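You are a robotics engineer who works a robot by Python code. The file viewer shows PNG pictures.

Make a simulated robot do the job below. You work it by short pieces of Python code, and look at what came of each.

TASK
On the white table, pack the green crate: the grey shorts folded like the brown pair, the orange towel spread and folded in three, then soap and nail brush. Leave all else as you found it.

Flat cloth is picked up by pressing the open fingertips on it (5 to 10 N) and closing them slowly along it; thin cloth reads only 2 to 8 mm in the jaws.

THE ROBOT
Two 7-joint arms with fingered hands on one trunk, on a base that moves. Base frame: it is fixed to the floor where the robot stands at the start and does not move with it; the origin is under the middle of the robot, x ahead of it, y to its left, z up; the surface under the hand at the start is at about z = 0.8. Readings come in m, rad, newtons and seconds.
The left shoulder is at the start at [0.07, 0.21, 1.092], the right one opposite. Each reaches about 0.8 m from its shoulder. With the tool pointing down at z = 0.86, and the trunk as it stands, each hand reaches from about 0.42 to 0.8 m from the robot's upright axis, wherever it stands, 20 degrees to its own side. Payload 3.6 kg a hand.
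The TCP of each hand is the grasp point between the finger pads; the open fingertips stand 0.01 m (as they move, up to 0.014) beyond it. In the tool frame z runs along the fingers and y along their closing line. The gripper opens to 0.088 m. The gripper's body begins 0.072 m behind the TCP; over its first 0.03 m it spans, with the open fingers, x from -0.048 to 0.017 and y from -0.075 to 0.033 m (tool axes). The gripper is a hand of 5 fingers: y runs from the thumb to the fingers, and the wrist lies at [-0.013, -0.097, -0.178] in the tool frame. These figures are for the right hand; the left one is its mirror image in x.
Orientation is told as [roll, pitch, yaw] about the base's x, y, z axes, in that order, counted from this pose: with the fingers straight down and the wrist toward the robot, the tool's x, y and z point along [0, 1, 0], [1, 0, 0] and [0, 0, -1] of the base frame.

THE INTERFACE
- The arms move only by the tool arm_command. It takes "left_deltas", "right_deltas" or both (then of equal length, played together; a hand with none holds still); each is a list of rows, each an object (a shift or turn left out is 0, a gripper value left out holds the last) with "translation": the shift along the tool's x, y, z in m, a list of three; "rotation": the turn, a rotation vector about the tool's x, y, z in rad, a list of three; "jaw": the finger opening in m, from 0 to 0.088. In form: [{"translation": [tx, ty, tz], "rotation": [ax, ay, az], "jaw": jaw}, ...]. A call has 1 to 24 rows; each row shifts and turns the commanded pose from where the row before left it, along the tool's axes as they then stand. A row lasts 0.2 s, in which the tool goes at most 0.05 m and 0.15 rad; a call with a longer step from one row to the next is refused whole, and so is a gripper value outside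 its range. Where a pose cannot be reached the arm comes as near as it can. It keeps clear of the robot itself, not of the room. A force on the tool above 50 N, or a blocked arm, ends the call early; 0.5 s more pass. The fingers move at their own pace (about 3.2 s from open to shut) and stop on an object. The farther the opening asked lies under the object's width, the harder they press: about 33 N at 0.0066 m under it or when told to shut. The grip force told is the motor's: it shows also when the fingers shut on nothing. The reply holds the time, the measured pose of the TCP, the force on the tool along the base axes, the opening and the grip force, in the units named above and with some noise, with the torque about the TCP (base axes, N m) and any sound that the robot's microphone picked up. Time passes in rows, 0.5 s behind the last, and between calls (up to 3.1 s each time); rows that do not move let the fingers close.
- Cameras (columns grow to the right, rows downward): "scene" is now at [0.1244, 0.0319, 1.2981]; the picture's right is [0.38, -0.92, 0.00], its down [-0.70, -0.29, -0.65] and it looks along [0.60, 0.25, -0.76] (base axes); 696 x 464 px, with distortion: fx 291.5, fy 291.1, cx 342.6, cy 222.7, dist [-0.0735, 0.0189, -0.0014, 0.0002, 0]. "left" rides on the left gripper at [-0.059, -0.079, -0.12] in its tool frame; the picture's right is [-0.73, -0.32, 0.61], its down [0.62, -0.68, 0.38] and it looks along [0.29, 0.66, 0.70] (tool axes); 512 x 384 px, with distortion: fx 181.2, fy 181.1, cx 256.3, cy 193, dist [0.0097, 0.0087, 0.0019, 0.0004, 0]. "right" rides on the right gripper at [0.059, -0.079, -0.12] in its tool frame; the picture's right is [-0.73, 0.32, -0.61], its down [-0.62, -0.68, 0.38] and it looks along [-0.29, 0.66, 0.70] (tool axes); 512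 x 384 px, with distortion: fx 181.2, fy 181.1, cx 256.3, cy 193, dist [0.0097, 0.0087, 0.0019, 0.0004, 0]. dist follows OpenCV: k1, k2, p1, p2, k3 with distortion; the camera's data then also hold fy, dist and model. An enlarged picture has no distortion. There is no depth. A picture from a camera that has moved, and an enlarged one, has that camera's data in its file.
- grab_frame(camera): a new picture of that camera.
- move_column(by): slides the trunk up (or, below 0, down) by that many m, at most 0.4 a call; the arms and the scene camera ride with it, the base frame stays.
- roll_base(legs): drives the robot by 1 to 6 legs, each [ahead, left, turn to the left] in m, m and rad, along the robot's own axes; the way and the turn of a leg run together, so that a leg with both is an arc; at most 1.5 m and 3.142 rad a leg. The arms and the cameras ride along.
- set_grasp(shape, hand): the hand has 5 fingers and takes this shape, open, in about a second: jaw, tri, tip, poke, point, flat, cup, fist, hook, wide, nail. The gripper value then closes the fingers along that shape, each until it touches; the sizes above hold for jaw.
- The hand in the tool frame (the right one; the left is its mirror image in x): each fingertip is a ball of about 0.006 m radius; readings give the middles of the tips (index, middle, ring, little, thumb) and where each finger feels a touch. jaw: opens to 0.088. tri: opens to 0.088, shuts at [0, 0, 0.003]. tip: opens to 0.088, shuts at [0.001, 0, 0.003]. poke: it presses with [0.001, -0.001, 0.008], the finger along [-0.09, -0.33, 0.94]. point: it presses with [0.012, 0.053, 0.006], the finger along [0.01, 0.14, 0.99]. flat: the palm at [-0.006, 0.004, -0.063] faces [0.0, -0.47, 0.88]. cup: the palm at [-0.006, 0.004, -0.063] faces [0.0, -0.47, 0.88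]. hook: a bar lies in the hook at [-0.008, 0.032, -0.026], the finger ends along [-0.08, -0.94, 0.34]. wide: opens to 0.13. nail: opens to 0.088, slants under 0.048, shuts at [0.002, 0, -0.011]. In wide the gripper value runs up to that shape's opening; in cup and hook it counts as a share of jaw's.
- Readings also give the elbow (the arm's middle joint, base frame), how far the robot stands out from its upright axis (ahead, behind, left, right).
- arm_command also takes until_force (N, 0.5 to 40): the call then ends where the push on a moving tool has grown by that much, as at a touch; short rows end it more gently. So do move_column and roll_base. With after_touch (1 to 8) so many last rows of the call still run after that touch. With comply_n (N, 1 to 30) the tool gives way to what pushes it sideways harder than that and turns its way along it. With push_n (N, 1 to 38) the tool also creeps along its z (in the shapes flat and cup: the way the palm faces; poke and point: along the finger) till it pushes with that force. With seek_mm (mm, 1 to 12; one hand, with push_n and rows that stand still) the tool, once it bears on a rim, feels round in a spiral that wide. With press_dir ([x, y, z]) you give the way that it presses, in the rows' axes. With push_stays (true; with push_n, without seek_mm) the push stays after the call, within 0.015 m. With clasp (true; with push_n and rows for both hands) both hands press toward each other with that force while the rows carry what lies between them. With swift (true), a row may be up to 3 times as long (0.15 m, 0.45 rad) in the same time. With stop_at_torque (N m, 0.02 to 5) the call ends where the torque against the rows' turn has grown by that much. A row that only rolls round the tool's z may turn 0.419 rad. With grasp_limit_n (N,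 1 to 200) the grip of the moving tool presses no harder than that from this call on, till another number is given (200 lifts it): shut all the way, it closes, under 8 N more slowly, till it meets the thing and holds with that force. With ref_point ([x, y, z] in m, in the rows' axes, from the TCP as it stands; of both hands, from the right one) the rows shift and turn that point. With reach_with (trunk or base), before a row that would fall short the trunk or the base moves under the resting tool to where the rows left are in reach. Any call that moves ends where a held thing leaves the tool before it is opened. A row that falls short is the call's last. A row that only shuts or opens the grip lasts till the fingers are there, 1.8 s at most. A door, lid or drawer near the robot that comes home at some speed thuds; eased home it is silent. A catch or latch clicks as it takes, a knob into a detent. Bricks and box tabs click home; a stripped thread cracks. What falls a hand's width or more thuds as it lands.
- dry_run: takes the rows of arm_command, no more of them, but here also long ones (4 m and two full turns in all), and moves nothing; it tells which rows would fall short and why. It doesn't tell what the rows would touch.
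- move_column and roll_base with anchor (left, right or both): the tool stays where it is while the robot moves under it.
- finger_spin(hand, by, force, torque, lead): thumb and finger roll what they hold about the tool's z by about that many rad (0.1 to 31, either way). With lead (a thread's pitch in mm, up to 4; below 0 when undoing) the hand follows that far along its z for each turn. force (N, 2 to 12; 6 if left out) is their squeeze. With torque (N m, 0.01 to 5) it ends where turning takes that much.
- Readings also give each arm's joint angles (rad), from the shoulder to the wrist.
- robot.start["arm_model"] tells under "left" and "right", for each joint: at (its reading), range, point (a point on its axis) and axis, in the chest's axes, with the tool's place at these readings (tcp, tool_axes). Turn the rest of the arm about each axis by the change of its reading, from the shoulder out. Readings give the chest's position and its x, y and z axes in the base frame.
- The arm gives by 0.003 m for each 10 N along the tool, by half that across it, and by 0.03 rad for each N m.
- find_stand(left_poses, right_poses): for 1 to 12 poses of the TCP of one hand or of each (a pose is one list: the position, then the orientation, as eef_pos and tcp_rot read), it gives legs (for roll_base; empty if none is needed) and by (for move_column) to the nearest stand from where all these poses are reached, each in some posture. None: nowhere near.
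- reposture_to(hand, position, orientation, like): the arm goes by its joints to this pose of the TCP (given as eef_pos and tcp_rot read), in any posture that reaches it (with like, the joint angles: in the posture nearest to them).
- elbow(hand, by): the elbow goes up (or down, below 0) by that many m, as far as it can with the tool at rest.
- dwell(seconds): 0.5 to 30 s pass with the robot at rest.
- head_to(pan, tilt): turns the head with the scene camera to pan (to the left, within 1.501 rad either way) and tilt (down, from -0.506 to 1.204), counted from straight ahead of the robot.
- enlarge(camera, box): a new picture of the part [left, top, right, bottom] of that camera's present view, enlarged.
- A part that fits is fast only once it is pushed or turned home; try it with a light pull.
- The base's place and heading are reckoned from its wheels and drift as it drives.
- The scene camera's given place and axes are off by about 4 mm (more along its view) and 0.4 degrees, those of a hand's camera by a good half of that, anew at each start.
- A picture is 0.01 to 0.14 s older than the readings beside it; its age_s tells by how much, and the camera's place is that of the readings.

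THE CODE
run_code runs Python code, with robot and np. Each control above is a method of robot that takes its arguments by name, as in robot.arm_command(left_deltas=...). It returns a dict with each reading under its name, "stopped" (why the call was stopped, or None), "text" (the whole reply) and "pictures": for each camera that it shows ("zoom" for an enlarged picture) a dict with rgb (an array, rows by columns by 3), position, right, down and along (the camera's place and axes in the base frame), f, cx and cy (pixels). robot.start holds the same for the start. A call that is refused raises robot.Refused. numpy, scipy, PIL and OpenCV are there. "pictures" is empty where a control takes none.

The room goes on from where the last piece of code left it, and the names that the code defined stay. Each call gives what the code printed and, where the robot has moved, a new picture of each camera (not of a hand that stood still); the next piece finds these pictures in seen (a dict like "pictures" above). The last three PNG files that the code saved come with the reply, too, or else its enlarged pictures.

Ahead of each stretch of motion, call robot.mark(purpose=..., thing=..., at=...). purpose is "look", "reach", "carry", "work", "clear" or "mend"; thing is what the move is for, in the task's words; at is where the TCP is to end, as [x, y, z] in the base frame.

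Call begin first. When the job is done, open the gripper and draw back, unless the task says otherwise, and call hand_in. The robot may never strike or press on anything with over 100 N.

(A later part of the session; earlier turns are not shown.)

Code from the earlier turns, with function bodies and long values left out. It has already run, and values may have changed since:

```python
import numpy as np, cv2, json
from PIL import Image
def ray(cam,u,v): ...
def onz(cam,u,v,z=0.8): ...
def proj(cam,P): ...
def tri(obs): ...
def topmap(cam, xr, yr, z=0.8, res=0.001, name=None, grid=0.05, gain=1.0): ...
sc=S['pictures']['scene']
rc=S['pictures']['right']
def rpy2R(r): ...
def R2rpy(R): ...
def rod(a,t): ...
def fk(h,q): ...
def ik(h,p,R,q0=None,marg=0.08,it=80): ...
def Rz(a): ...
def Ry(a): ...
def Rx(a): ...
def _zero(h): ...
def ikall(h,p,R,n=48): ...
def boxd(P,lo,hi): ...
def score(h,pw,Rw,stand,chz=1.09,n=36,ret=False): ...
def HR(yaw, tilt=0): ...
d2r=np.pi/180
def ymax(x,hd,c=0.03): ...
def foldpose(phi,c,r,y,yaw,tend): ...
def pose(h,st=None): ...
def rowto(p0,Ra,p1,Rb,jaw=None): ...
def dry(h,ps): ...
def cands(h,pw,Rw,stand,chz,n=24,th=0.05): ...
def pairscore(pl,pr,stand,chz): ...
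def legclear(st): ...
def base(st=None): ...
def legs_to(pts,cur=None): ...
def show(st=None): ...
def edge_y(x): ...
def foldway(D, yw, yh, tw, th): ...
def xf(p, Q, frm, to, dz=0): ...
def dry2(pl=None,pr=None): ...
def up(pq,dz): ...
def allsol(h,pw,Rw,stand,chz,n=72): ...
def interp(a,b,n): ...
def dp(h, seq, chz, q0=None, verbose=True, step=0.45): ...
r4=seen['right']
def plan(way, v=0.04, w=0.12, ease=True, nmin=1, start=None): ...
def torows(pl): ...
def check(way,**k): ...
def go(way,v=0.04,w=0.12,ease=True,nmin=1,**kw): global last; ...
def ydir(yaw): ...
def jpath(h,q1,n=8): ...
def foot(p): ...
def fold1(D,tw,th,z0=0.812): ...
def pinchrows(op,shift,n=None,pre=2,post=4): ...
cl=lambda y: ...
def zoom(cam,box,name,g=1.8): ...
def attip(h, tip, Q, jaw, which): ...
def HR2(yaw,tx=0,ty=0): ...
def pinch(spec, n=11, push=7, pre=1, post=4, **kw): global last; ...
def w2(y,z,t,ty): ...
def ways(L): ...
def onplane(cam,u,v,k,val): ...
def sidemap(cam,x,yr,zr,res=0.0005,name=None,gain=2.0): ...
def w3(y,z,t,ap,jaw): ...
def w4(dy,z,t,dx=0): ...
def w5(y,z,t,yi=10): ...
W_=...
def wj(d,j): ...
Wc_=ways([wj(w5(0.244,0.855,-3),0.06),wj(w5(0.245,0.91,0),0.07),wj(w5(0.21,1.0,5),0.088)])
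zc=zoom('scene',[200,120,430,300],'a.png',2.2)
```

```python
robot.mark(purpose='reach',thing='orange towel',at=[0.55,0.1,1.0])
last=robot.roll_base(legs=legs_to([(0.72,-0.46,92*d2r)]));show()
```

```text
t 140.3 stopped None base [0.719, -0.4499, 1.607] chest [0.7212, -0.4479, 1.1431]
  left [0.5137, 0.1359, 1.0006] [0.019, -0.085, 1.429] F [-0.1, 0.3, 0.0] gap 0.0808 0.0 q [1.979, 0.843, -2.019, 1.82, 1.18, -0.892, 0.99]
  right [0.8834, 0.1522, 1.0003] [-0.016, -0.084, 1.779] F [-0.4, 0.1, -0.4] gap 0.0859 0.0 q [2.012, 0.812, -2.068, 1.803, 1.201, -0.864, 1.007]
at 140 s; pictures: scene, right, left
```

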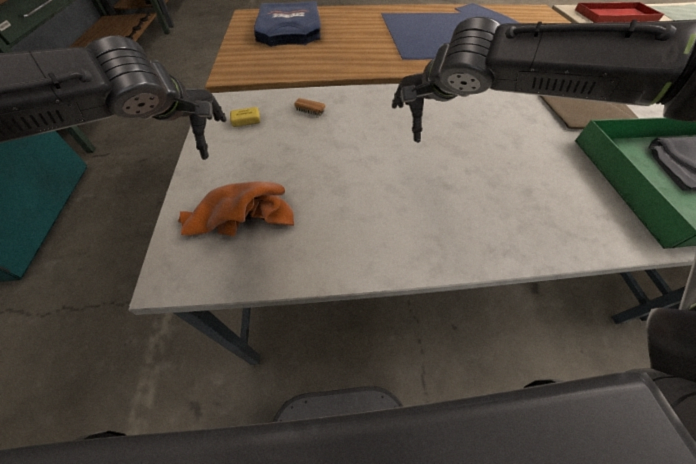

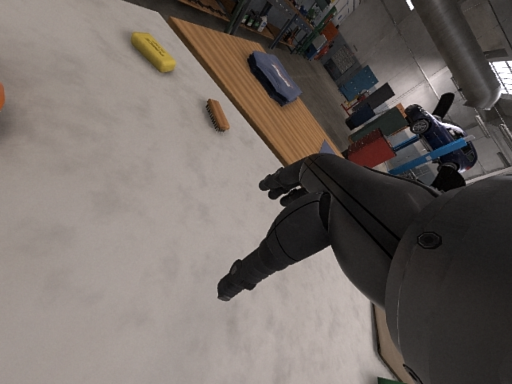

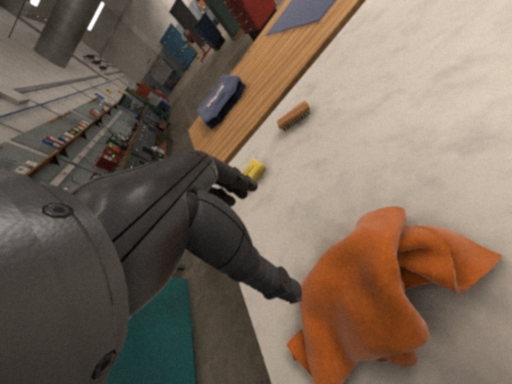

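```python
s13=seen['scene'];l13=seen['left']
zt=zoom('scene',[170,165,305,255],'a.png',1.7)
zl=zoom('left',[278,195,512,384],'b.png',1.5)
def crop(cam,box,s=5,g=1.4):
    a=cam['rgb'][box[1]:box[3],box[0]:box[2]];a=cv2.resize(a,None,fx=s,fy=s,interpolation=cv2.INTER_CUBIC);return np.clip(a*float(g),0,255).astype(np.uint8)
ims=[crop(sc,[325,175,435,295],4),crop(rc,[50,160,190,300],3.4),crop(r4,[55,45,150,145],4.8)]
Hh=min(i.shape[0] for i in ims);Image.fromarray(np.hstack([i[:Hh] for i in ims])).save('c.png')
```

```text
at 143 s; pictures: a.png, b.png, c.png
```

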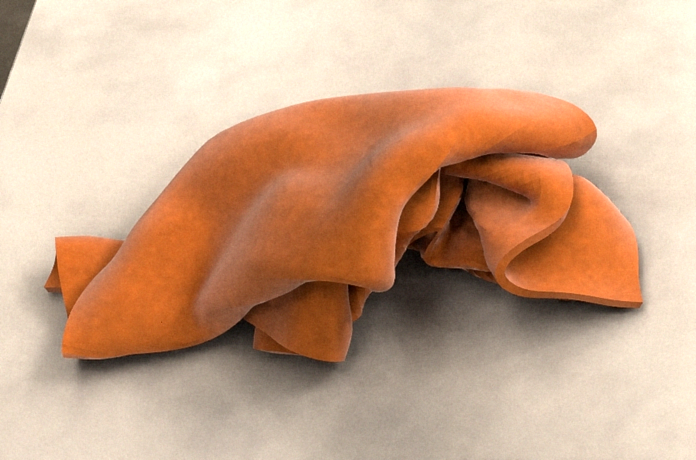

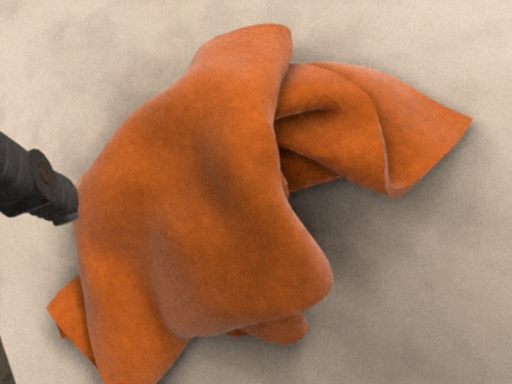

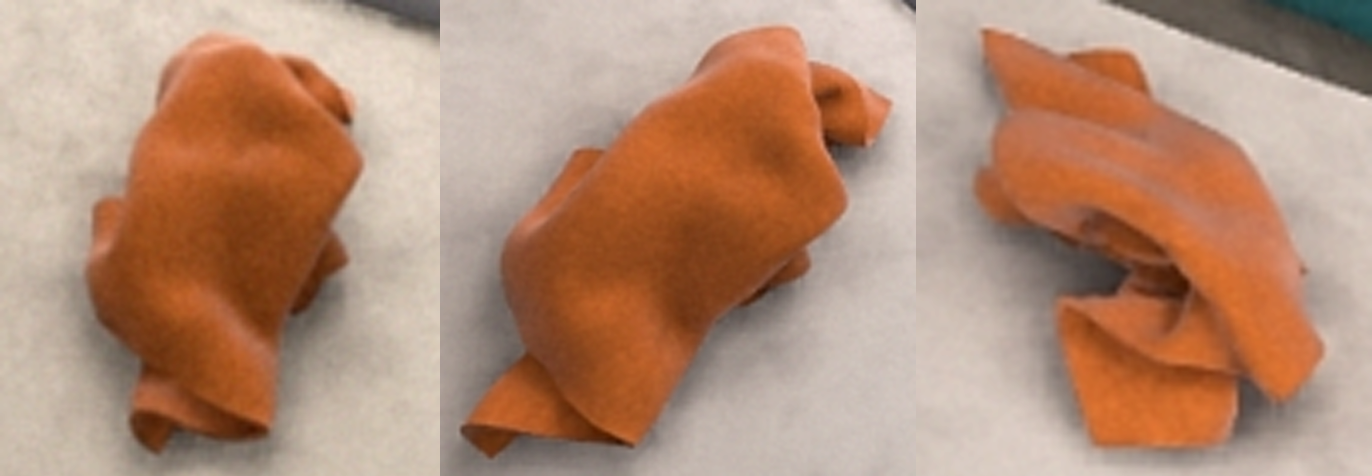

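```python
for n,a,b in (('tip',(641,304),(472,121)),('edge1 bend',(503,283),(393,194)),('left crease',(64,357),(120,383)),('ear',(345,360),(303,338)),('top bump',(596,135),(289,32))):
    print(n,tri([(zt,*a),(zl,*b)]))
a=topmap(zt,(0.3,0.72),(-0.05,0.25),z=0.806,res=0.0007,grid=0.05,gain=1.5);b=topmap(zl,(0.3,0.72),(-0.05,0.25),z=0.806,res=0.0007,grid=0.05,gain=1.3)
Image.fromarray(np.hstack([a,b])).save('a.png')
print([onz(s13,u,v,0.801).round(3).tolist() for u,v in [(131,310),(400,292),(690,264)]])
```

```text
tip (array([0.64051887, 0.05463114, 0.81159671]), [0.0016, 0.0016])
edge1 bend (array([0.58615841, 0.04836637, 0.84083266]), [0.0017, 0.0017])
left crease (array([0.38661951, 0.0501415 , 0.79678084]), [0.0059, 0.0059])
ear (array([0.51073181, 0.02766198, 0.81692366]), [0.003, 0.003])
top bump (array([0.62181399, 0.12741967, 0.84453233]), [0.0015, 0.0015])
[[0.324, -0.123, 0.801], [0.85, -0.114, 0.801], [1.506, -0.102, 0.801]]
at 143 s; pictures: a.png
```

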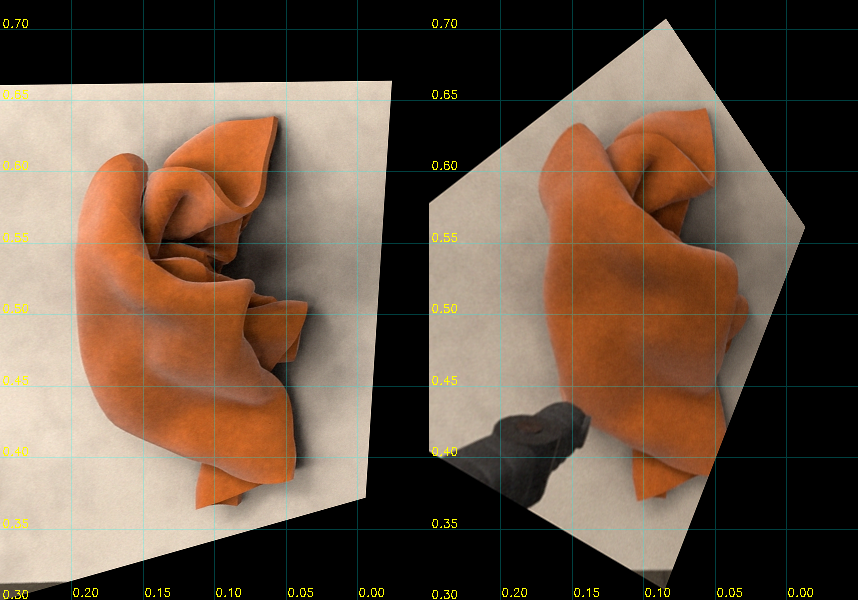

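```python
b_=base();chz=last['chest position'][2]
print([(y,round(float(score('right',[0.625,0.06,0.81],HR2(y*d2r),b_,chz)),2)) for y in (95,105,115,125)])
QT=HR2(108*d2r,4*d2r)
gT=attip('right',[0.634,0.033,0.809],QT,0.042,'t');print(gT[0],gT[0]+QT@[0.005,0.027,0.003],gT[0]+QT@[-0.009,0.027,0.003])
W_={'right':[(np.array([0.70,0.075,0.95]),QT,0.055),(gT[0]+[0.003,-0.002,0.07],QT,0.042),gT],
    'left':[(np.array([0.42,0.10,1.02]),HR2(65*d2r,5*d2r),0.088),(np.array([0.39,0.08,1.03]),HR2(55*d2r,5*d2r),0.088),(np.array([0.385,0.075,1.03]),HR2(52*d2r,5*d2r),0.088)]}
if check(W_,v=0.035):
    robot.mark(purpose='reach',thing='orange towel, free corner',at=gT[0].tolist())
    go({h:W_[h][:2] for h in W_},v=0.035);show()
```

```text
[(95, 0.36), (105, 0.39), (115, 0.49), (125, 0.57)]
[0.62565654 0.0584067  0.81378394] [0.6125578  0.08269063 0.81247471] [0.62587259 0.08700633 0.81277649]
12 rows: every row is in reach
t 148.0 stopped None base [0.719, -0.4499, 1.607] chest [0.7188, -0.4482, 1.1434]
  left [0.3892, 0.08, 1.029] [0.045, -0.072, 0.958] F [-0.2, 0.1, 0.4] gap 0.0808 0.1 q [2.035, 1.248, -1.957, 1.766, 1.805, -0.885, -0.199]
  right [0.6279, 0.0561, 0.8838] [-0.023, -0.063, 1.88] F [-0.1, -0.2, -0.2] gap 0.0418 0.1 q [1.728, 0.143, -2.016, 1.763, 0.853, -1.08, 1.66]
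  > left joints allow a turn about the tool's z of: [1.047, -1.92]
  > right joints allow a turn about the tool's z of: [1.222, -0.698]
at 148 s; pictures: scene, right, left
```

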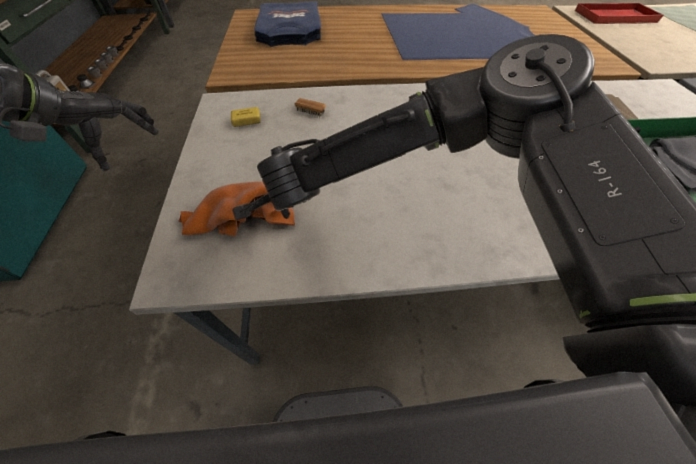

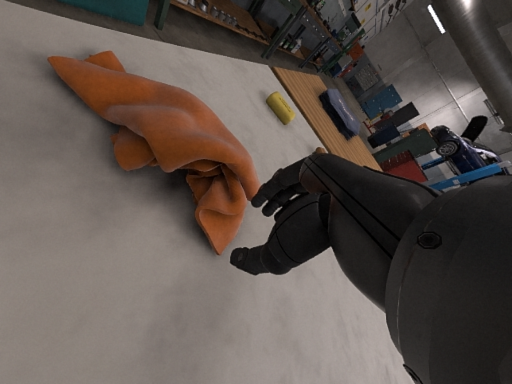

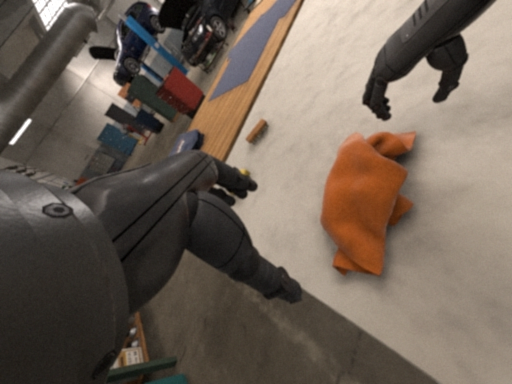

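```python
r14=seen['right'];l14=seen['left']
zr=zoom('right',[165,150,295,280],None)
def draw(cam,pts,name,g=1.6):
    im=np.clip(cam['rgb']*float(g),0,255).astype(np.uint8).copy()
    for i,uv in enumerate(proj(cam,pts)):
        cv2.circle(im,(int(uv[0]),int(uv[1])),4,(0,255,0),1);cv2.putText(im,str(i),(int(uv[0])+5,int(uv[1])),0,0.4,(0,0,255),1)
    if name:Image.fromarray(im).save(name)
    return im
tips=[gT[0]+QT@np.array(t) for t in ([0.005,0.027,0.003],[-0.009,0.027,0.003],[-0.023,0.027,0],[0,-0.027,0.003])]
draw(zr,[t+[0,0,0.008] for t in tips[:3]]+[tips[3]],'a.png')
print('tip',tri([(zt,641,304),(zl,472,121),(r14,220,254)]));print('bend',tri([(zl,393,194),(r14,196,214)]))
```

```text
tip (array([0.64055733, 0.05517531, 0.81442473]), [0.0032, 0.0006, 0.0028])
bend (array([0.58926623, 0.04955138, 0.83995253]), [0.0015, 0.0015])
at 150 s; pictures: a.png
```

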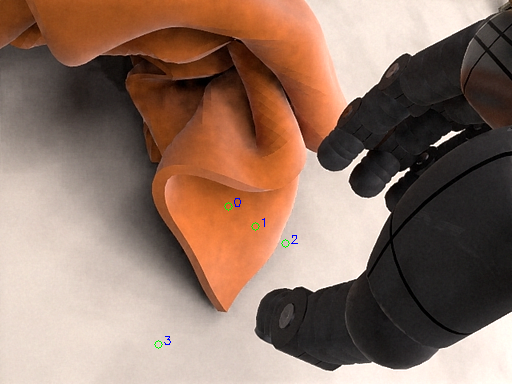

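```python
gT=(gT[0]+[0.001,-0.004,0.002],QT,0.042)
go({'right':[gT]},v=0.02)
last=robot.arm_command(right_deltas=[{}]*8,push_n=6);show()
robot.mark(purpose='work',thing='pinch the corner of the orange towel',at=gT[0].tolist())
pinch({'right':(0.016,-0.06,-0.001)},n=9,push=6)
zr=zoom('right',[165,130,325,290],'a.png',1.6)
```

```text
t 155.6 stopped None base [0.719, -0.4499, 1.607] chest [0.7191, -0.4488, 1.1452]
  left [0.3892, 0.0801, 1.0299] [0.047, -0.073, 0.958] F [0.2, -0.3, 0.4] gap 0.0808 0.0 q [2.019, 1.25, -1.939, 1.765, 1.799, -0.885, -0.199]
  right [0.6272, 0.0549, 0.8185] [-0.019, -0.077, 1.888] F [1.2, 0.4, 6.1] gap 0.0421 0.1 q [1.536, 0.133, -2.033, 1.682, 0.654, -1.068, 1.689]
  > left_mean force: [0.03, 0.06, 0.14]
  > right_mean force: [1.34, 0.24, 6.34]
  > right joints allow a turn about the tool's z of: [1.222, -0.873]
t 159.1 stopped None base [0.719, -0.4499, 1.607] chest [0.7188, -0.4487, 1.1452]
  left [0.3891, 0.0801, 1.0299] [0.047, -0.073, 0.958] F [0.5, 0.2, 0.8] gap 0.0808 0.1 q [2.019, 1.25, -1.939, 1.766, 1.799, -0.885, -0.197]
  right [0.6219, 0.0704, 0.8189] [-0.021, -0.129, 1.89] F [-0.2, 0.9, 5.1] gap 0.0 33.3 q [1.518, 0.122, -2.032, 1.639, 0.592, -1.058, 1.698]
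  > left_mean force: [0.04, -0.06, 0.32]
  > right_mean force: [-0.16, 0.86, 6.19]
  > right joints allow a turn about the tool's z of: [1.222, -1.047]
right [[0.0058, 0.0007, 0.0022], [-0.0088, -0.0071, -0.0011], [-0.0227, -0.0009, -0.0002], [-0.0358, 0.0006, -0.0095], [-0.0017, 0.0163, -0.0051]]
at 159 s; pictures: scene, right, a.png
```

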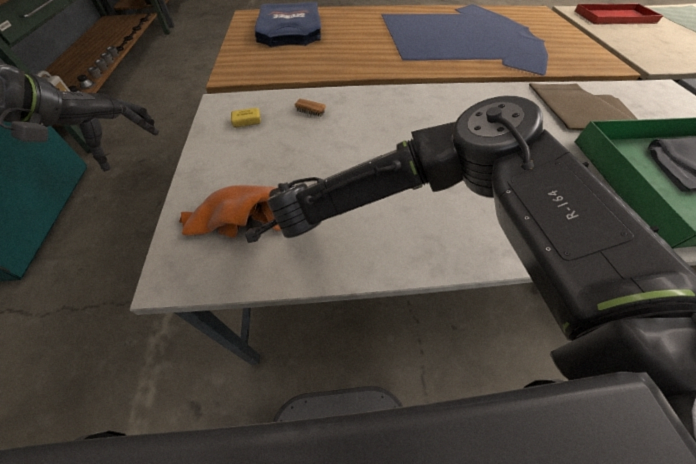

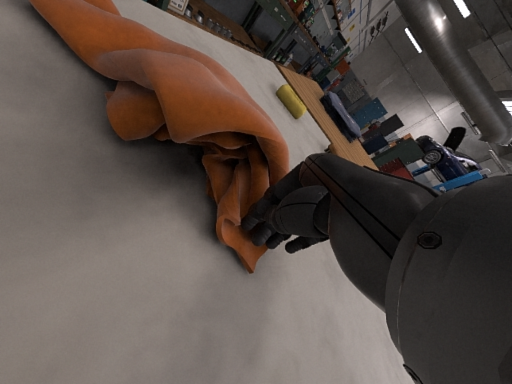

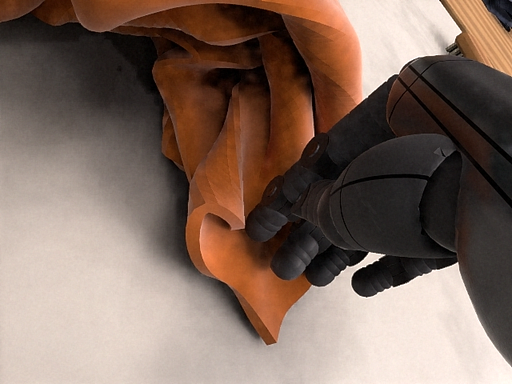

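```python
robot.mark(purpose='mend',thing='orange towel, free corner',at=[0.63,0.05,0.87])
p,Q=pose('right')
go({'right':[(p+[0,0,0.015],Q,0.02),(p+[0.008,-0.025,0.06],HR2(108*d2r,5*d2r),0.05)]},nmin=7,v=0.02);show()
r15=seen['right'];l15=robot.grab_frame(camera='left')['pictures']['left']
zr=zoom('right',[165,150,305,290],'a.png',1.6);zl=zoom('left',[330,90,450,200],'b.png',1.5)
```

```text
t 161.3 stopped None base [0.719, -0.4499, 1.607] chest [0.7187, -0.4481, 1.1444]
  left [0.3891, 0.0806, 1.0296] [0.045, -0.073, 0.958] F [0.3, 0.0, 0.6] gap 0.0808 0.1 q [2.025, 1.25, -1.943, 1.765, 1.801, -0.885, -0.199]
  right [0.6301, 0.0452, 0.8776] [-0.026, -0.086, 1.89] F [-0.1, 0.0, -0.2] gap 0.0565 0.0 q [1.651, 0.178, -1.963, 1.815, 0.756, -1.155, 1.66]
  > right joints allow a turn about the tool's z of: [1.222, -0.873]
at 162 s; pictures: scene, right, a.png, b.png
```

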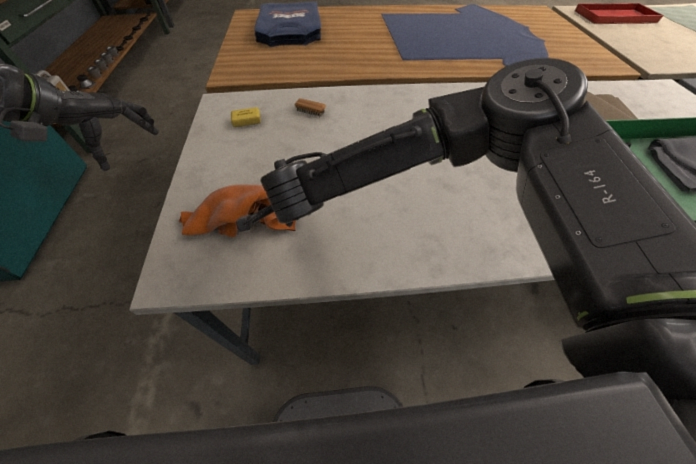

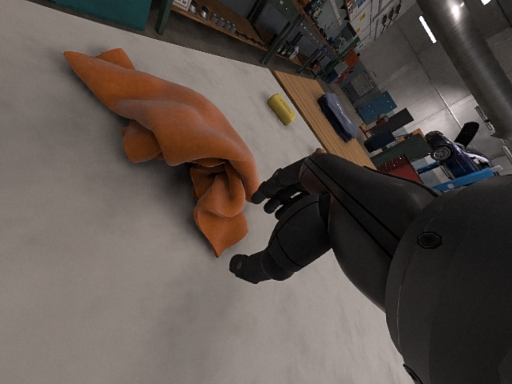

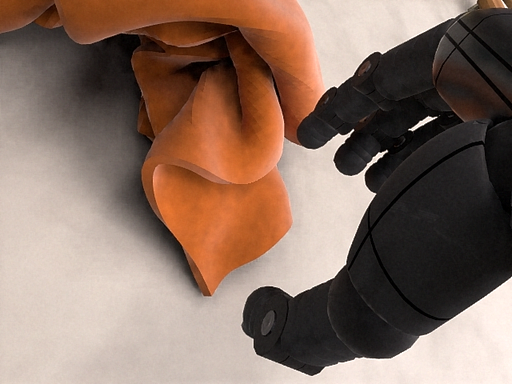

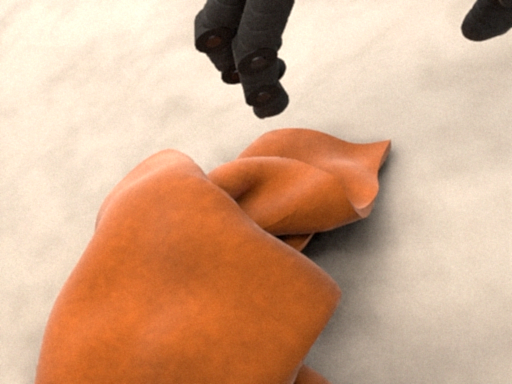

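```python
for n,a,b in (('tip',(208,295),(390,141)),('bend',(146,175),(366,212)),('+x edge bump',(291,228),(290,129)),('upper edge',(240,182),(300,160))):
    print(n,tri([(zr,*a),(zl,*b)]))
a=topmap(zr,(0.55,0.69),(-0.01,0.15),z=0.815,res=0.0003,grid=0.02,gain=1.5);b=topmap(zl,(0.55,0.69),(-0.01,0.15),z=0.815,res=0.0003,grid=0.02,gain=1.4)
Image.fromarray(np.hstack([a,b])).save('a.png');print(last['right_fingertips'])
```

```text
tip (array([0.64226961, 0.0410323 , 0.81079754]), [0.002, 0.002])
bend (array([0.59093626, 0.03775072, 0.83156045]), [0.0027, 0.0027])
+x edge bump (array([0.64281022, 0.07785437, 0.82851998]), [0.004, 0.004])
upper edge (array([0.61423266, 0.06476593, 0.83859788]), [0.0018, 0.0018])
[[0.0083, 0.029, 0.0058], [-0.0096, 0.03, 0.0027], [-0.0226, 0.0307, 0.0002], [-0.0362, 0.0319, -0.0102], [-0.0023, -0.0326, 0.0005]]
at 162 s; pictures: a.png
```

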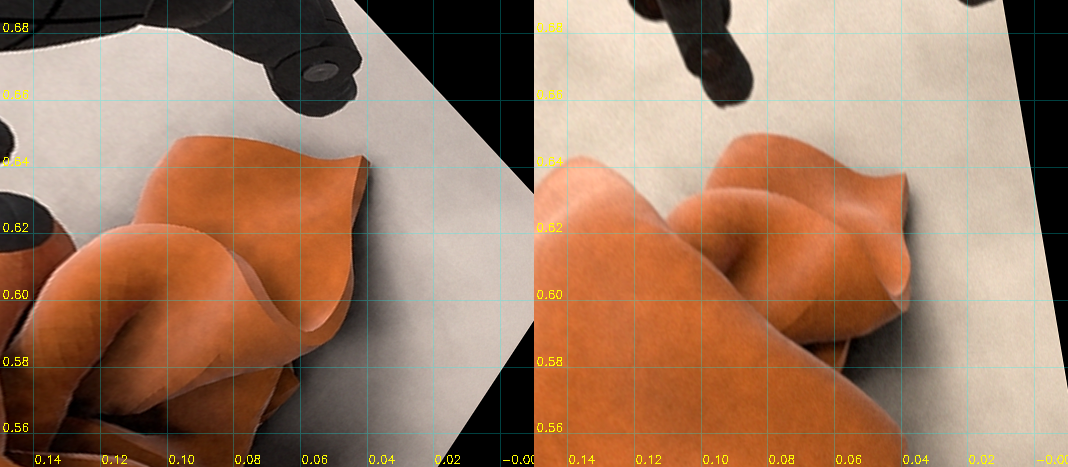

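```python
QT=HR2(102*d2r,13*d2r)
gT=attip('right',[0.634,0.021,0.812],QT,0.05,'t');print(gT[0])
W_={'right':[(gT[0]+[0,0,0.03],QT,0.05),gT]}
if check(W_,v=0.02):
    robot.mark(purpose='mend',thing='pinch the corner of the orange towel',at=gT[0].tolist())
    go(W_,v=0.02)
    last=robot.arm_command(right_deltas=[{}]*9,push_n=6);show();print(last['right_fingertips'])
    zr=zoom('right',[165,150,305,290],'a.png',1.6)
```

```text
[0.62755474 0.04987056 0.82174421]
4 rows: every row is in reach
t 167.5 stopped None base [0.719, -0.4499, 1.607] chest [0.719, -0.4491, 1.1455]
  left [0.3893, 0.0801, 1.0298] [0.047, -0.073, 0.958] F [0.3, -0.1, 0.2] gap 0.0808 0.1 q [2.002, 1.25, -1.92, 1.765, 1.794, -0.888, -0.197]
  right [0.6273, 0.0505, 0.8164] [-0.047, -0.211, 1.787] F [0.8, 0.9, 7.3] gap 0.0508 0.0 q [1.506, 0.084, -2.072, 1.721, 0.49, -1.253, 1.888]
  > left_mean force: [0.24, 0.18, 0.13]
  > right_mean force: [0.77, 0.15, 4.13]
  > right_touch: [-, -, -, -, [0.0032, -0.0351, 0.0106]]
  > right joints allow a turn about the tool's z of: [1.047, -1.396]
[[0.0053, 0.031, 0.0034], [-0.0092, 0.0309, 0.0034], [-0.0233, 0.031, -0.0008], [-0.0363, 0.0325, -0.0114], [-0.0001, -0.0312, 0.003]]
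at 168 s; pictures: scene, right, a.png
```

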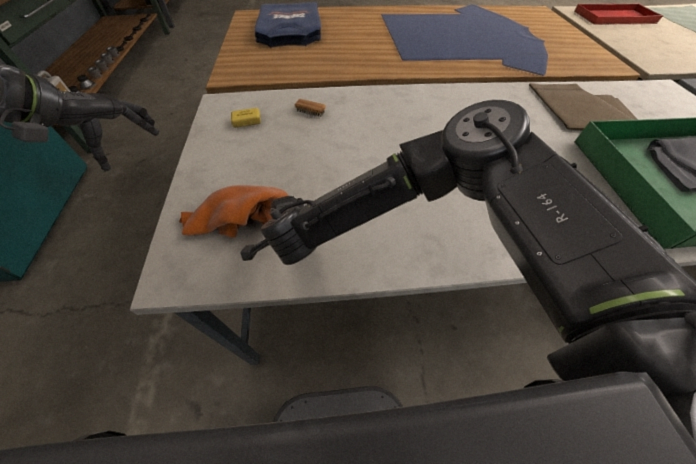

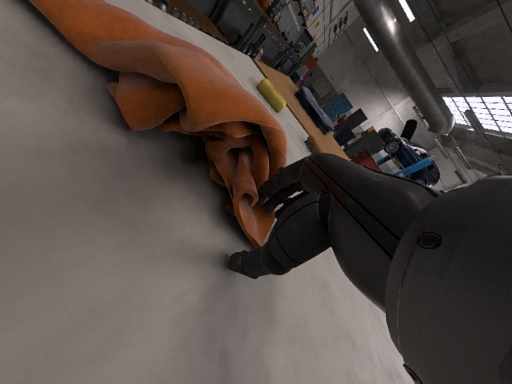

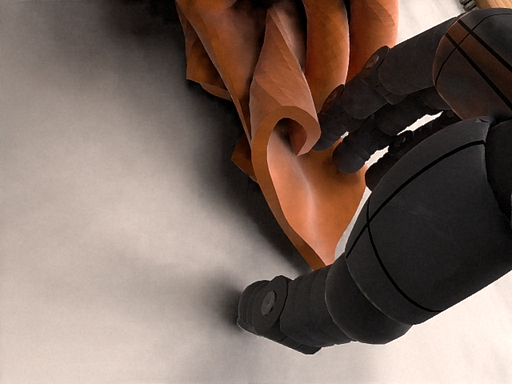

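```python
pinch({'right':(0.008,-0.08,-0.0045)},n=10,push=6)
p,Q=pose('right')
robot.mark(purpose='work',thing='lift the orange towel by its corner',at=[0.8,0.1,1.25])
go({'right':[(p+[0.005,0,0.03],Q),(p+[0.02,0.0,0.08],HR2(112*d2r,10*d2r))]},v=0.025);show()
```

```text
t 173.2 stopped None base [0.719, -0.4499, 1.607] chest [0.7189, -0.4495, 1.1454]
  left [0.3891, 0.08, 1.0298] [0.047, -0.073, 0.958] F [0.4, -0.2, 0.4] gap 0.0808 0.0 q [2.002, 1.25, -1.92, 1.763, 1.794, -0.888, -0.197]
  right [0.6257, 0.058, 0.8144] [-0.051, -0.302, 1.791] F [0.6, -2.0, 6.0] gap 0.0043 33.0 q [1.478, 0.073, -2.094, 1.712, 0.374, -1.288, 1.939]
  > left_mean force: [0.18, -0.24, 0.31]
  > right_mean force: [0.91, -1.37, 6.53]
  > right joints allow a turn about the tool's z of: [1.047, -2.967]
right [[0.0049, 0.0112, 0.004], [-0.0098, 0.0078, 0.0022], [-0.0227, 0.0026, 0.0011], [-0.0368, 0.0054, -0.0101], [0.0004, 0.0031, -0.0018]]
t 174.9 stopped None base [0.719, -0.4499, 1.607] chest [0.7187, -0.4481, 1.1446]
  left [0.3889, 0.0806, 1.0296] [0.045, -0.073, 0.958] F [0.3, 0.2, 0.0] gap 0.0808 0.0 q [2.004, 1.251, -1.92, 1.765, 1.794, -0.892, -0.197]
  right [0.6457, 0.0589, 0.8911] [-0.066, -0.154, 1.955] F [0.4, 0.5, -1.0] gap 0.0014 32.9 q [1.7, 0.23, -2.0, 1.862, 0.686, -1.115, 1.639]
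  > right joints allow a turn about the tool's z of: [1.396, -0.873]
at 175 s; pictures: scene, right
```

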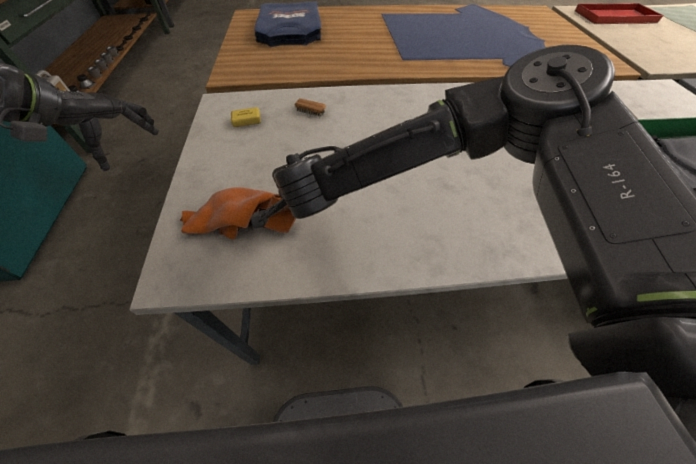

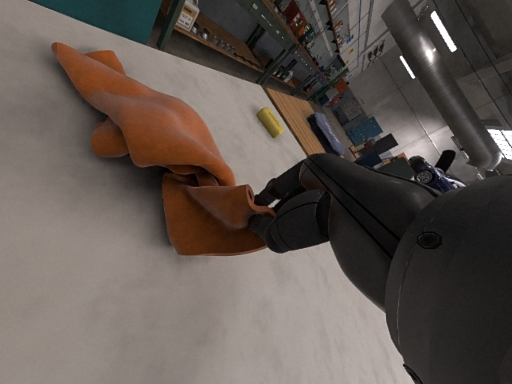

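```python
W_={'right':[([0.69,0.07,1.0],HR2(120*d2r,12*d2r)),([0.77,0.09,1.15],HR2(130*d2r,18*d2r,10*d2r)),([0.80,0.10,1.27],HR2(135*d2r,22*d2r,15*d2r))]}
if check(W_,v=0.028):
    go(W_,v=0.028);show()
```

```text
16 rows: every row is in reach
t 181.4 stopped None base [0.719, -0.4499, 1.607] chest [0.7199, -0.4484, 1.145]
  left [0.3896, 0.0806, 1.0297] [0.047, -0.072, 0.958] F [-0.3, 0.2, 0.5] gap 0.0808 0.2 q [2.002, 1.251, -1.92, 1.765, 1.796, -0.89, -0.199]
  right [0.8005, 0.099, 1.2699] [-0.101, -0.452, 2.431] F [0.3, 0.6, -2.6] gap 0.0013 33.3 q [2.264, 0.848, -1.7, 1.726, 1.848, -0.801, 0.161]
  > right joints allow a turn about the tool's z of: [2.094, -1.047]
at 181 s; pictures: scene, right
```

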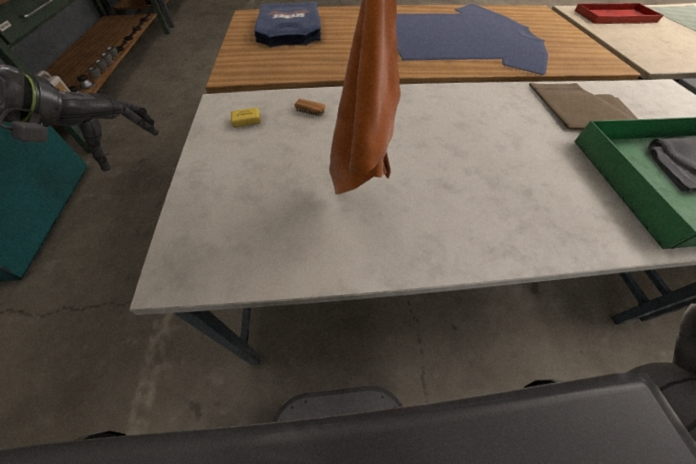

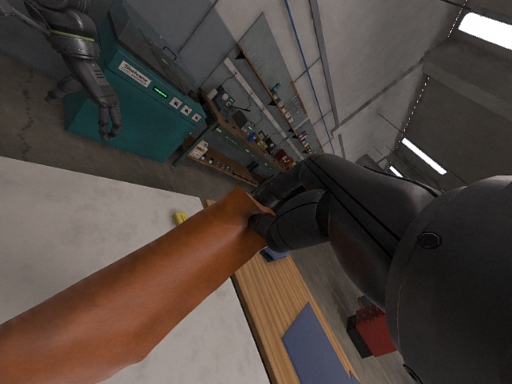

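```python
s16=seen['scene'];l16=robot.grab_frame(camera='left')['pictures']['left']
Image.fromarray(np.clip(l16['rgb']*1.4,0,255).astype(np.uint8)).save('c.png')
zt=zoom('scene',[230,0,500,210],'a.png',1.9)
print(proj(l16,[[0.8,0.1,1.27],[0.76,0.1,0.82]]))
zr=zoom('right',[0,160,300,384],'b.png',1.7)
```

```text
[[   321.13748566 -12160.26331444]
 [   403.70557559     77.16413323]]
at 185 s; pictures: c.png, a.png, b.png
```

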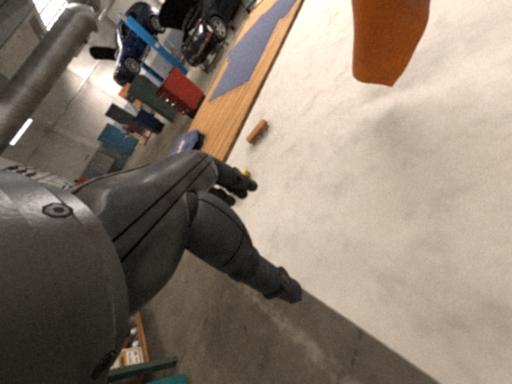

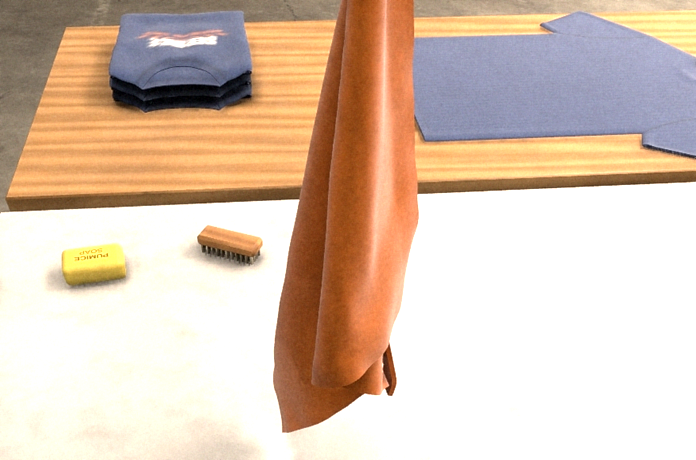

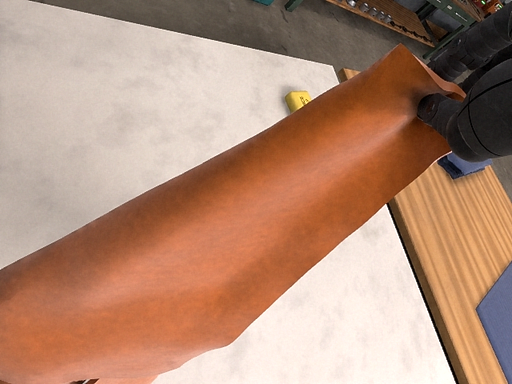

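```python
P0=pose('right')[0]
for n,obs in (('kink',[(zt,417,222),(zr,232,345)]),('bottom',[(zt,283,432),(l16,390,85)]),('bottom2',[(zt,274,378),(l16,354,77)])):
    p,e=tri(obs);print(n,p.round(3),e,np.linalg.norm(p-P0).round(3))
z1=zoom('scene',[320,125,420,200],'a.png',2.2)
z2=zoom('scene',[350,55,440,135],'b.png',2.2)
z3=zoom('right',[0,290,190,384],'c.png',2.0)
```

```text
kink [0.844 0.105 1.082] [0.0025, 0.0025] 0.194
bottom [0.734 0.112 0.834] [0.0001, 0.0001] 0.442
bottom2 [0.727 0.159 0.876] [0.0042, 0.0042] 0.405
at 188 s; pictures: a.png, b.png, c.png
```

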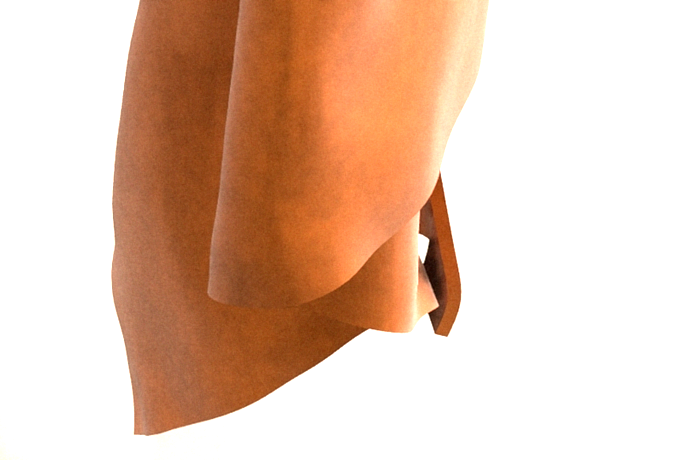

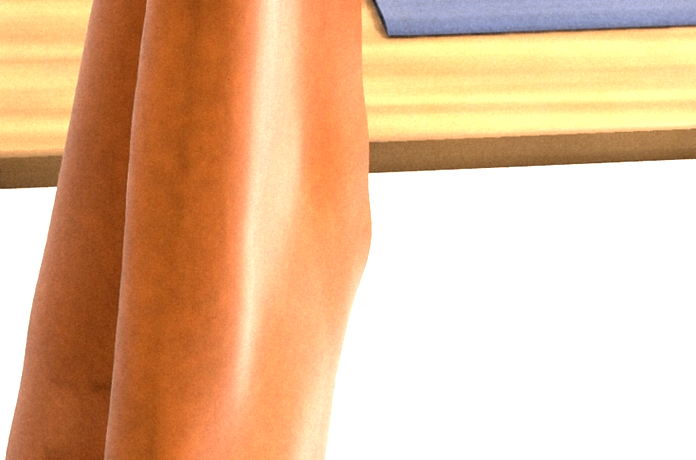

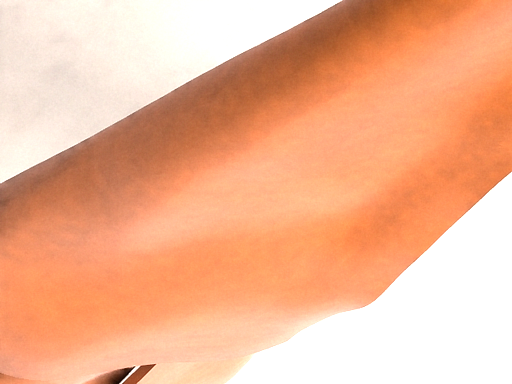

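```python
for yaw in (40,25,10,-5):
    W_={'right':[([0.80,0.11,1.275],HR2(85*d2r,15*d2r,8*d2r)),([0.79,0.12,1.28],HR2(yaw*d2r,10*d2r,8*d2r))]}
    print(yaw);check(W_,w=0.14)
```

```text
40
14 rows: every row is in reach
25
16 rows: right hand would fall short: row 15 (row 15: joint 3, 6 at its end (1 is at the shoulder); short by 0.002 m and 0.07 rad; the last pose is in reach with the trunk moved by 0.05 m; with reach_with the robot looks for a place from which the rows are in reach)
10
17 rows: right hand would fall short: row 15, 16, 17 (row 15: joint 3, 6 at its end (1 is at the shoulder); short by 0.003 m and 0.122 rad; the last pose is in reach with the trunk moved by 0.15 m; with reach_with the robot looks for a place from which the rows are in reach)
-5
19 rows: right hand would fall short: row 15, 16, 17, 18, 19 (row 15: joint 3, 6 at its end (1 is at the shoulder); short by 0.002 m and 0.14 rad; the last pose is in reach with the trunk moved by 0.25 m; with reach_with the robot looks for a place from which the rows are in reach)
at 190 s; pictures: scene
```

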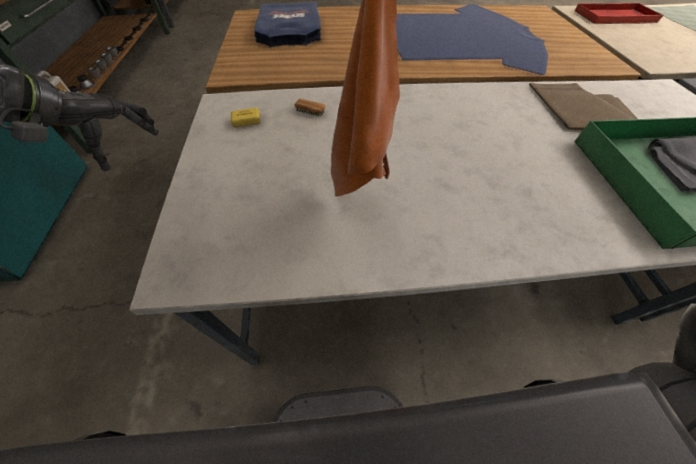

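```python
for yaw,tx,ty in ((20,30,10),(0,30,10),(-15,30,10),(0,40,15),(-20,40,20)):
    W_={'right':[([0.80,0.11,1.275],HR2(85*d2r,28*d2r,12*d2r)),([0.78,0.12,1.28],HR2(yaw*d2r,tx*d2r,ty*d2r))]}
    print(yaw,tx,ty);check(W_,w=0.14)
zr2=zoom('right',[0,160,300,384],None)
Image.fromarray(np.clip(np.hstack([zr['rgb'],zr2['rgb']])*1.7,0,255).astype(np.uint8)).save('a.png')
```

```text
20 30 10
16 rows: every row is in reach
0 30 10
18 rows: every row is in reach
-15 30 10
20 rows: right hand would fall short: row 18, 19 (row 18: joint 3, 6 at its end (1 is at the shoulder); short by 0.002 m and 0.105 rad; the last pose is in reach with the trunk moved by 0.1 m; with reach_with the robot looks for a place from which the rows are in reach)
0 40 15
18 rows: every row is in reach
-20 40 20
20 rows: every row is in reach
at 193 s; pictures: scene, a.png
```

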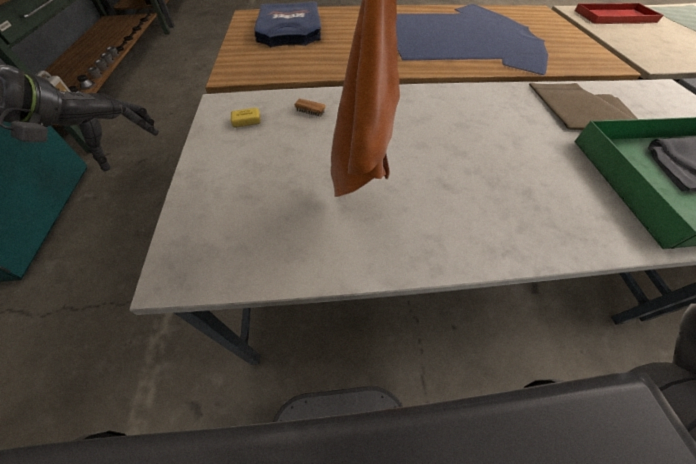

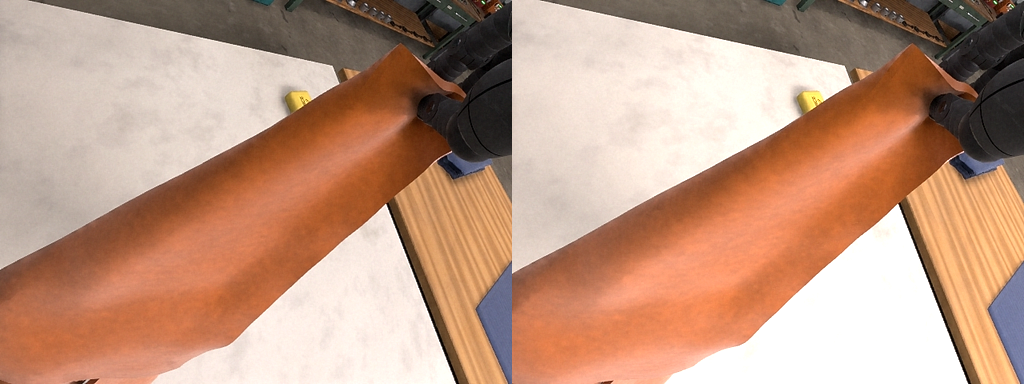

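```python
W_={'right':[([0.80,0.11,1.28],HR2(85*d2r,28*d2r,12*d2r)),([0.78,0.12,1.29],HR2(0,32*d2r,10*d2r))]}
robot.mark(purpose='work',thing='turn the hanging orange towel to bring its next corner round',at=[0.78,0.12,1.29])
go(W_,w=0.14);show()
zt=zoom('scene',[230,0,500,210],'a.png',1.9)
```

```text
t 197.2 stopped None base [0.719, -0.4499, 1.607] chest [0.7189, -0.4484, 1.1452]
  left [0.3894, 0.0806, 1.0296] [0.047, -0.072, 0.958] F [0.1, 0.5, 0.3] gap 0.0808 0.0 q [2.004, 1.25, -1.92, 1.765, 1.794, -0.89, -0.197]
  right [0.7802, 0.119, 1.2889] [0.578, 0.134, 0.117] F [1.2, 1.0, -3.0] gap 0.0011 33.3 q [2.763, -0.075, -2.546, 1.229, 2.269, -1.419, 2.37]
  > right joints allow a turn about the tool's z of: [0.0, -1.92]
at 197 s; pictures: scene, right, a.png
```

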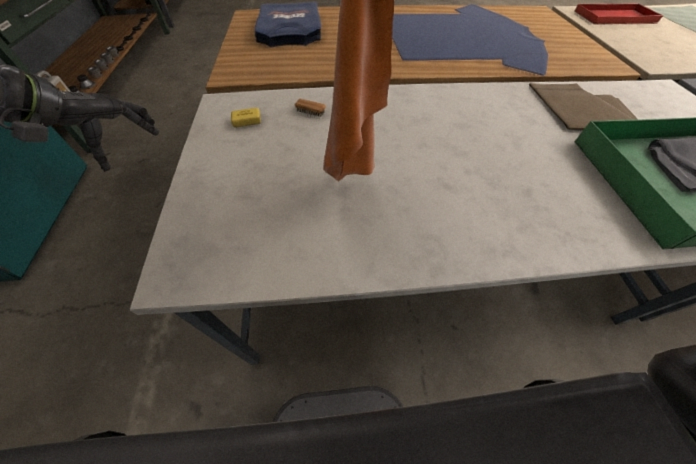

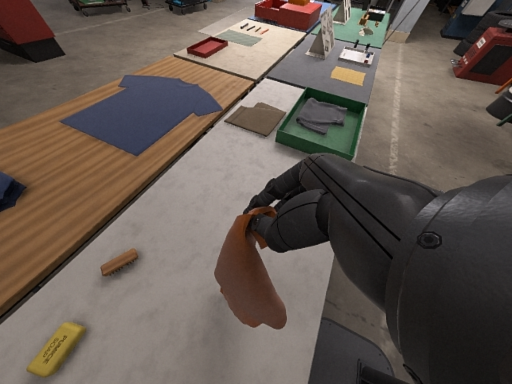

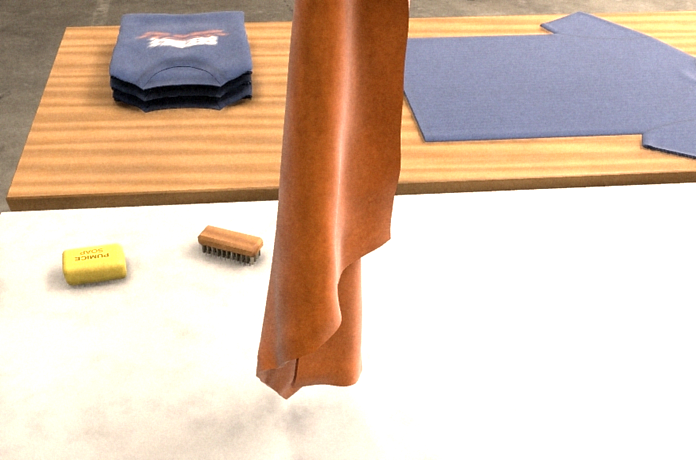

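```python
s17=seen['scene'];r17=seen['right'];l17=robot.grab_frame(camera='left')['pictures']['left']
zr=zoom('right',[200,195,320,340],'b.png',2.2)
o,w=ray(zt,390,238);pts=[o+w*t for t in np.arange(0.42,0.66,0.03)]
for i,p in enumerate(pts):print(i,p.round(3),round(float(np.linalg.norm(p-pose('right')[0])),3))
draw(zr,pts,'b.png',2.2);draw(l17,pts,'c.png',1.4)
for yaw in (185,200,215):
    W_={'right':[([0.81,0.11,1.285],HR2(85*d2r,28*d2r,12*d2r)),([0.85,0.10,1.29],HR2(yaw*d2r,15*d2r,15*d2r))]}
    print(yaw);check(W_,w=0.14)
```

```text
0 [0.802 0.022 1.123] 0.193
1 [0.808 0.047 1.107] 0.197
2 [0.814 0.072 1.091] 0.206
3 [0.82  0.097 1.075] 0.218
4 [0.825 0.122 1.06 ] 0.234
5 [0.831 0.146 1.044] 0.252
6 [0.837 0.171 1.028] 0.272
7 [0.843 0.196 1.012] 0.294
8 [0.848 0.221 0.996] 0.317
185
24 rows: every row is in reach
200
26 rows: right hand would fall short: row 23, 24 (row 23: joint 5, 6 at its end (1 is at the shoulder); short by 0.003 m and 0.122 rad; the last pose is in reach with the trunk moved by 0.1 m; with reach_with the robot looks for a place from which the rows are in reach)
215
28 rows: right hand would fall short: row 22, 23, 24 (row 22: joint 5, 6 at its end (1 is at the shoulder); short by 0.004 m and 0.209 rad; the last pose is in reach with the trunk moved by 0.15 m; with reach_with the robot looks for a place from which the rows are in reach)
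at 201 s; pictures: scene, b.png, c.png
```

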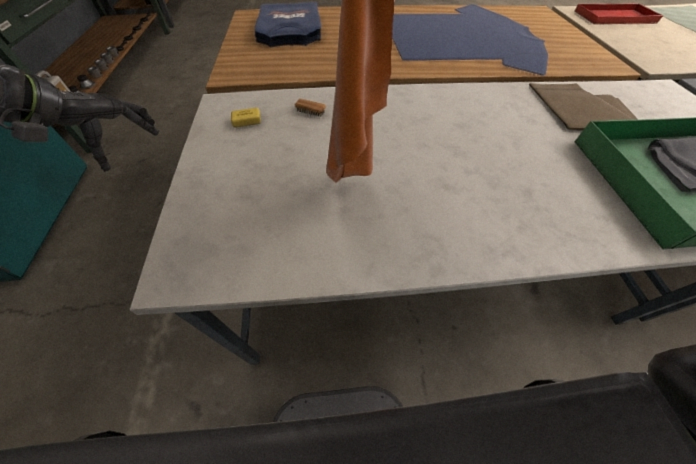

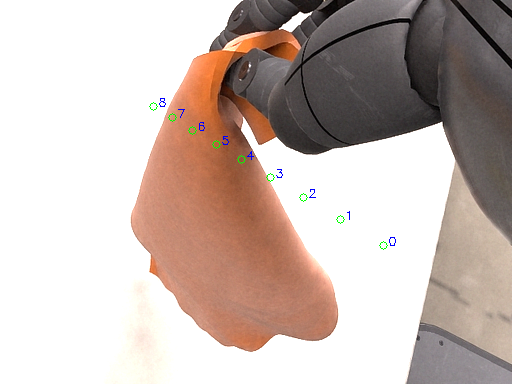

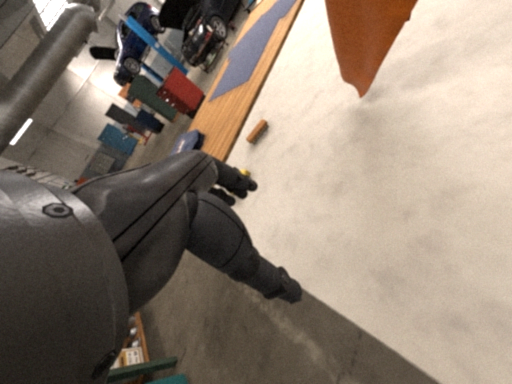

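```python
def frame(z,y):
    z=np.array(z,float);z/=np.linalg.norm(z);y=np.array(y,float);y-=z*(y@z);y/=np.linalg.norm(y);return np.stack([np.cross(y,z),y,z],1)
QLg=frame([1,0.15,-0.25],[0,1,0])
for yaw,tx,ty in ((195,20,20),(190,18,18),(185,15,15)):
    W_={'right':[([0.81,0.11,1.285],HR2(85*d2r,28*d2r,12*d2r)),([0.85,0.10,1.29],HR2(yaw*d2r,tx*d2r,ty*d2r))],
        'left':[([0.50,0.09,1.06],frame([0.7,0.2,-0.7],[0.2,1,0]),0.08),([0.66,0.09,1.085],QLg,0.07)]}
    if check(W_,w=0.14):
        robot.mark(purpose='reach',thing='orange towel, second corner',at=[0.8,0.11,1.07])
        go(W_,w=0.14);show();break
zt=zoom('scene',[230,0,500,210],'a.png',1.9)
```

```text
25 rows: every row is in reach
t 211.8 stopped None base [0.719, -0.4499, 1.607] chest [0.7204, -0.448, 1.1445]
  left [0.6598, 0.0896, 1.0842] [-1.325, -0.037, 1.71] F [-3.8, -0.2, 3.2] gap 0.0707 0.0 q [1.302, 0.976, -1.358, 2.072, 0.572, -0.361, 2.267]
  right [0.8501, 0.0997, 1.2884] [-0.442, -0.225, -2.77] F [0.2, 0.0, -2.0] gap 0.0005 33.3 q [2.304, 0.654, -1.916, 1.075, 2.841, -1.414, -1.508]
  > left joints allow a turn about the tool's z of: [2.269, -2.443]
  > right joints allow a turn about the tool's z of: [1.396, 0.0]
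at 212 s; pictures: scene, right, left, a.png
```

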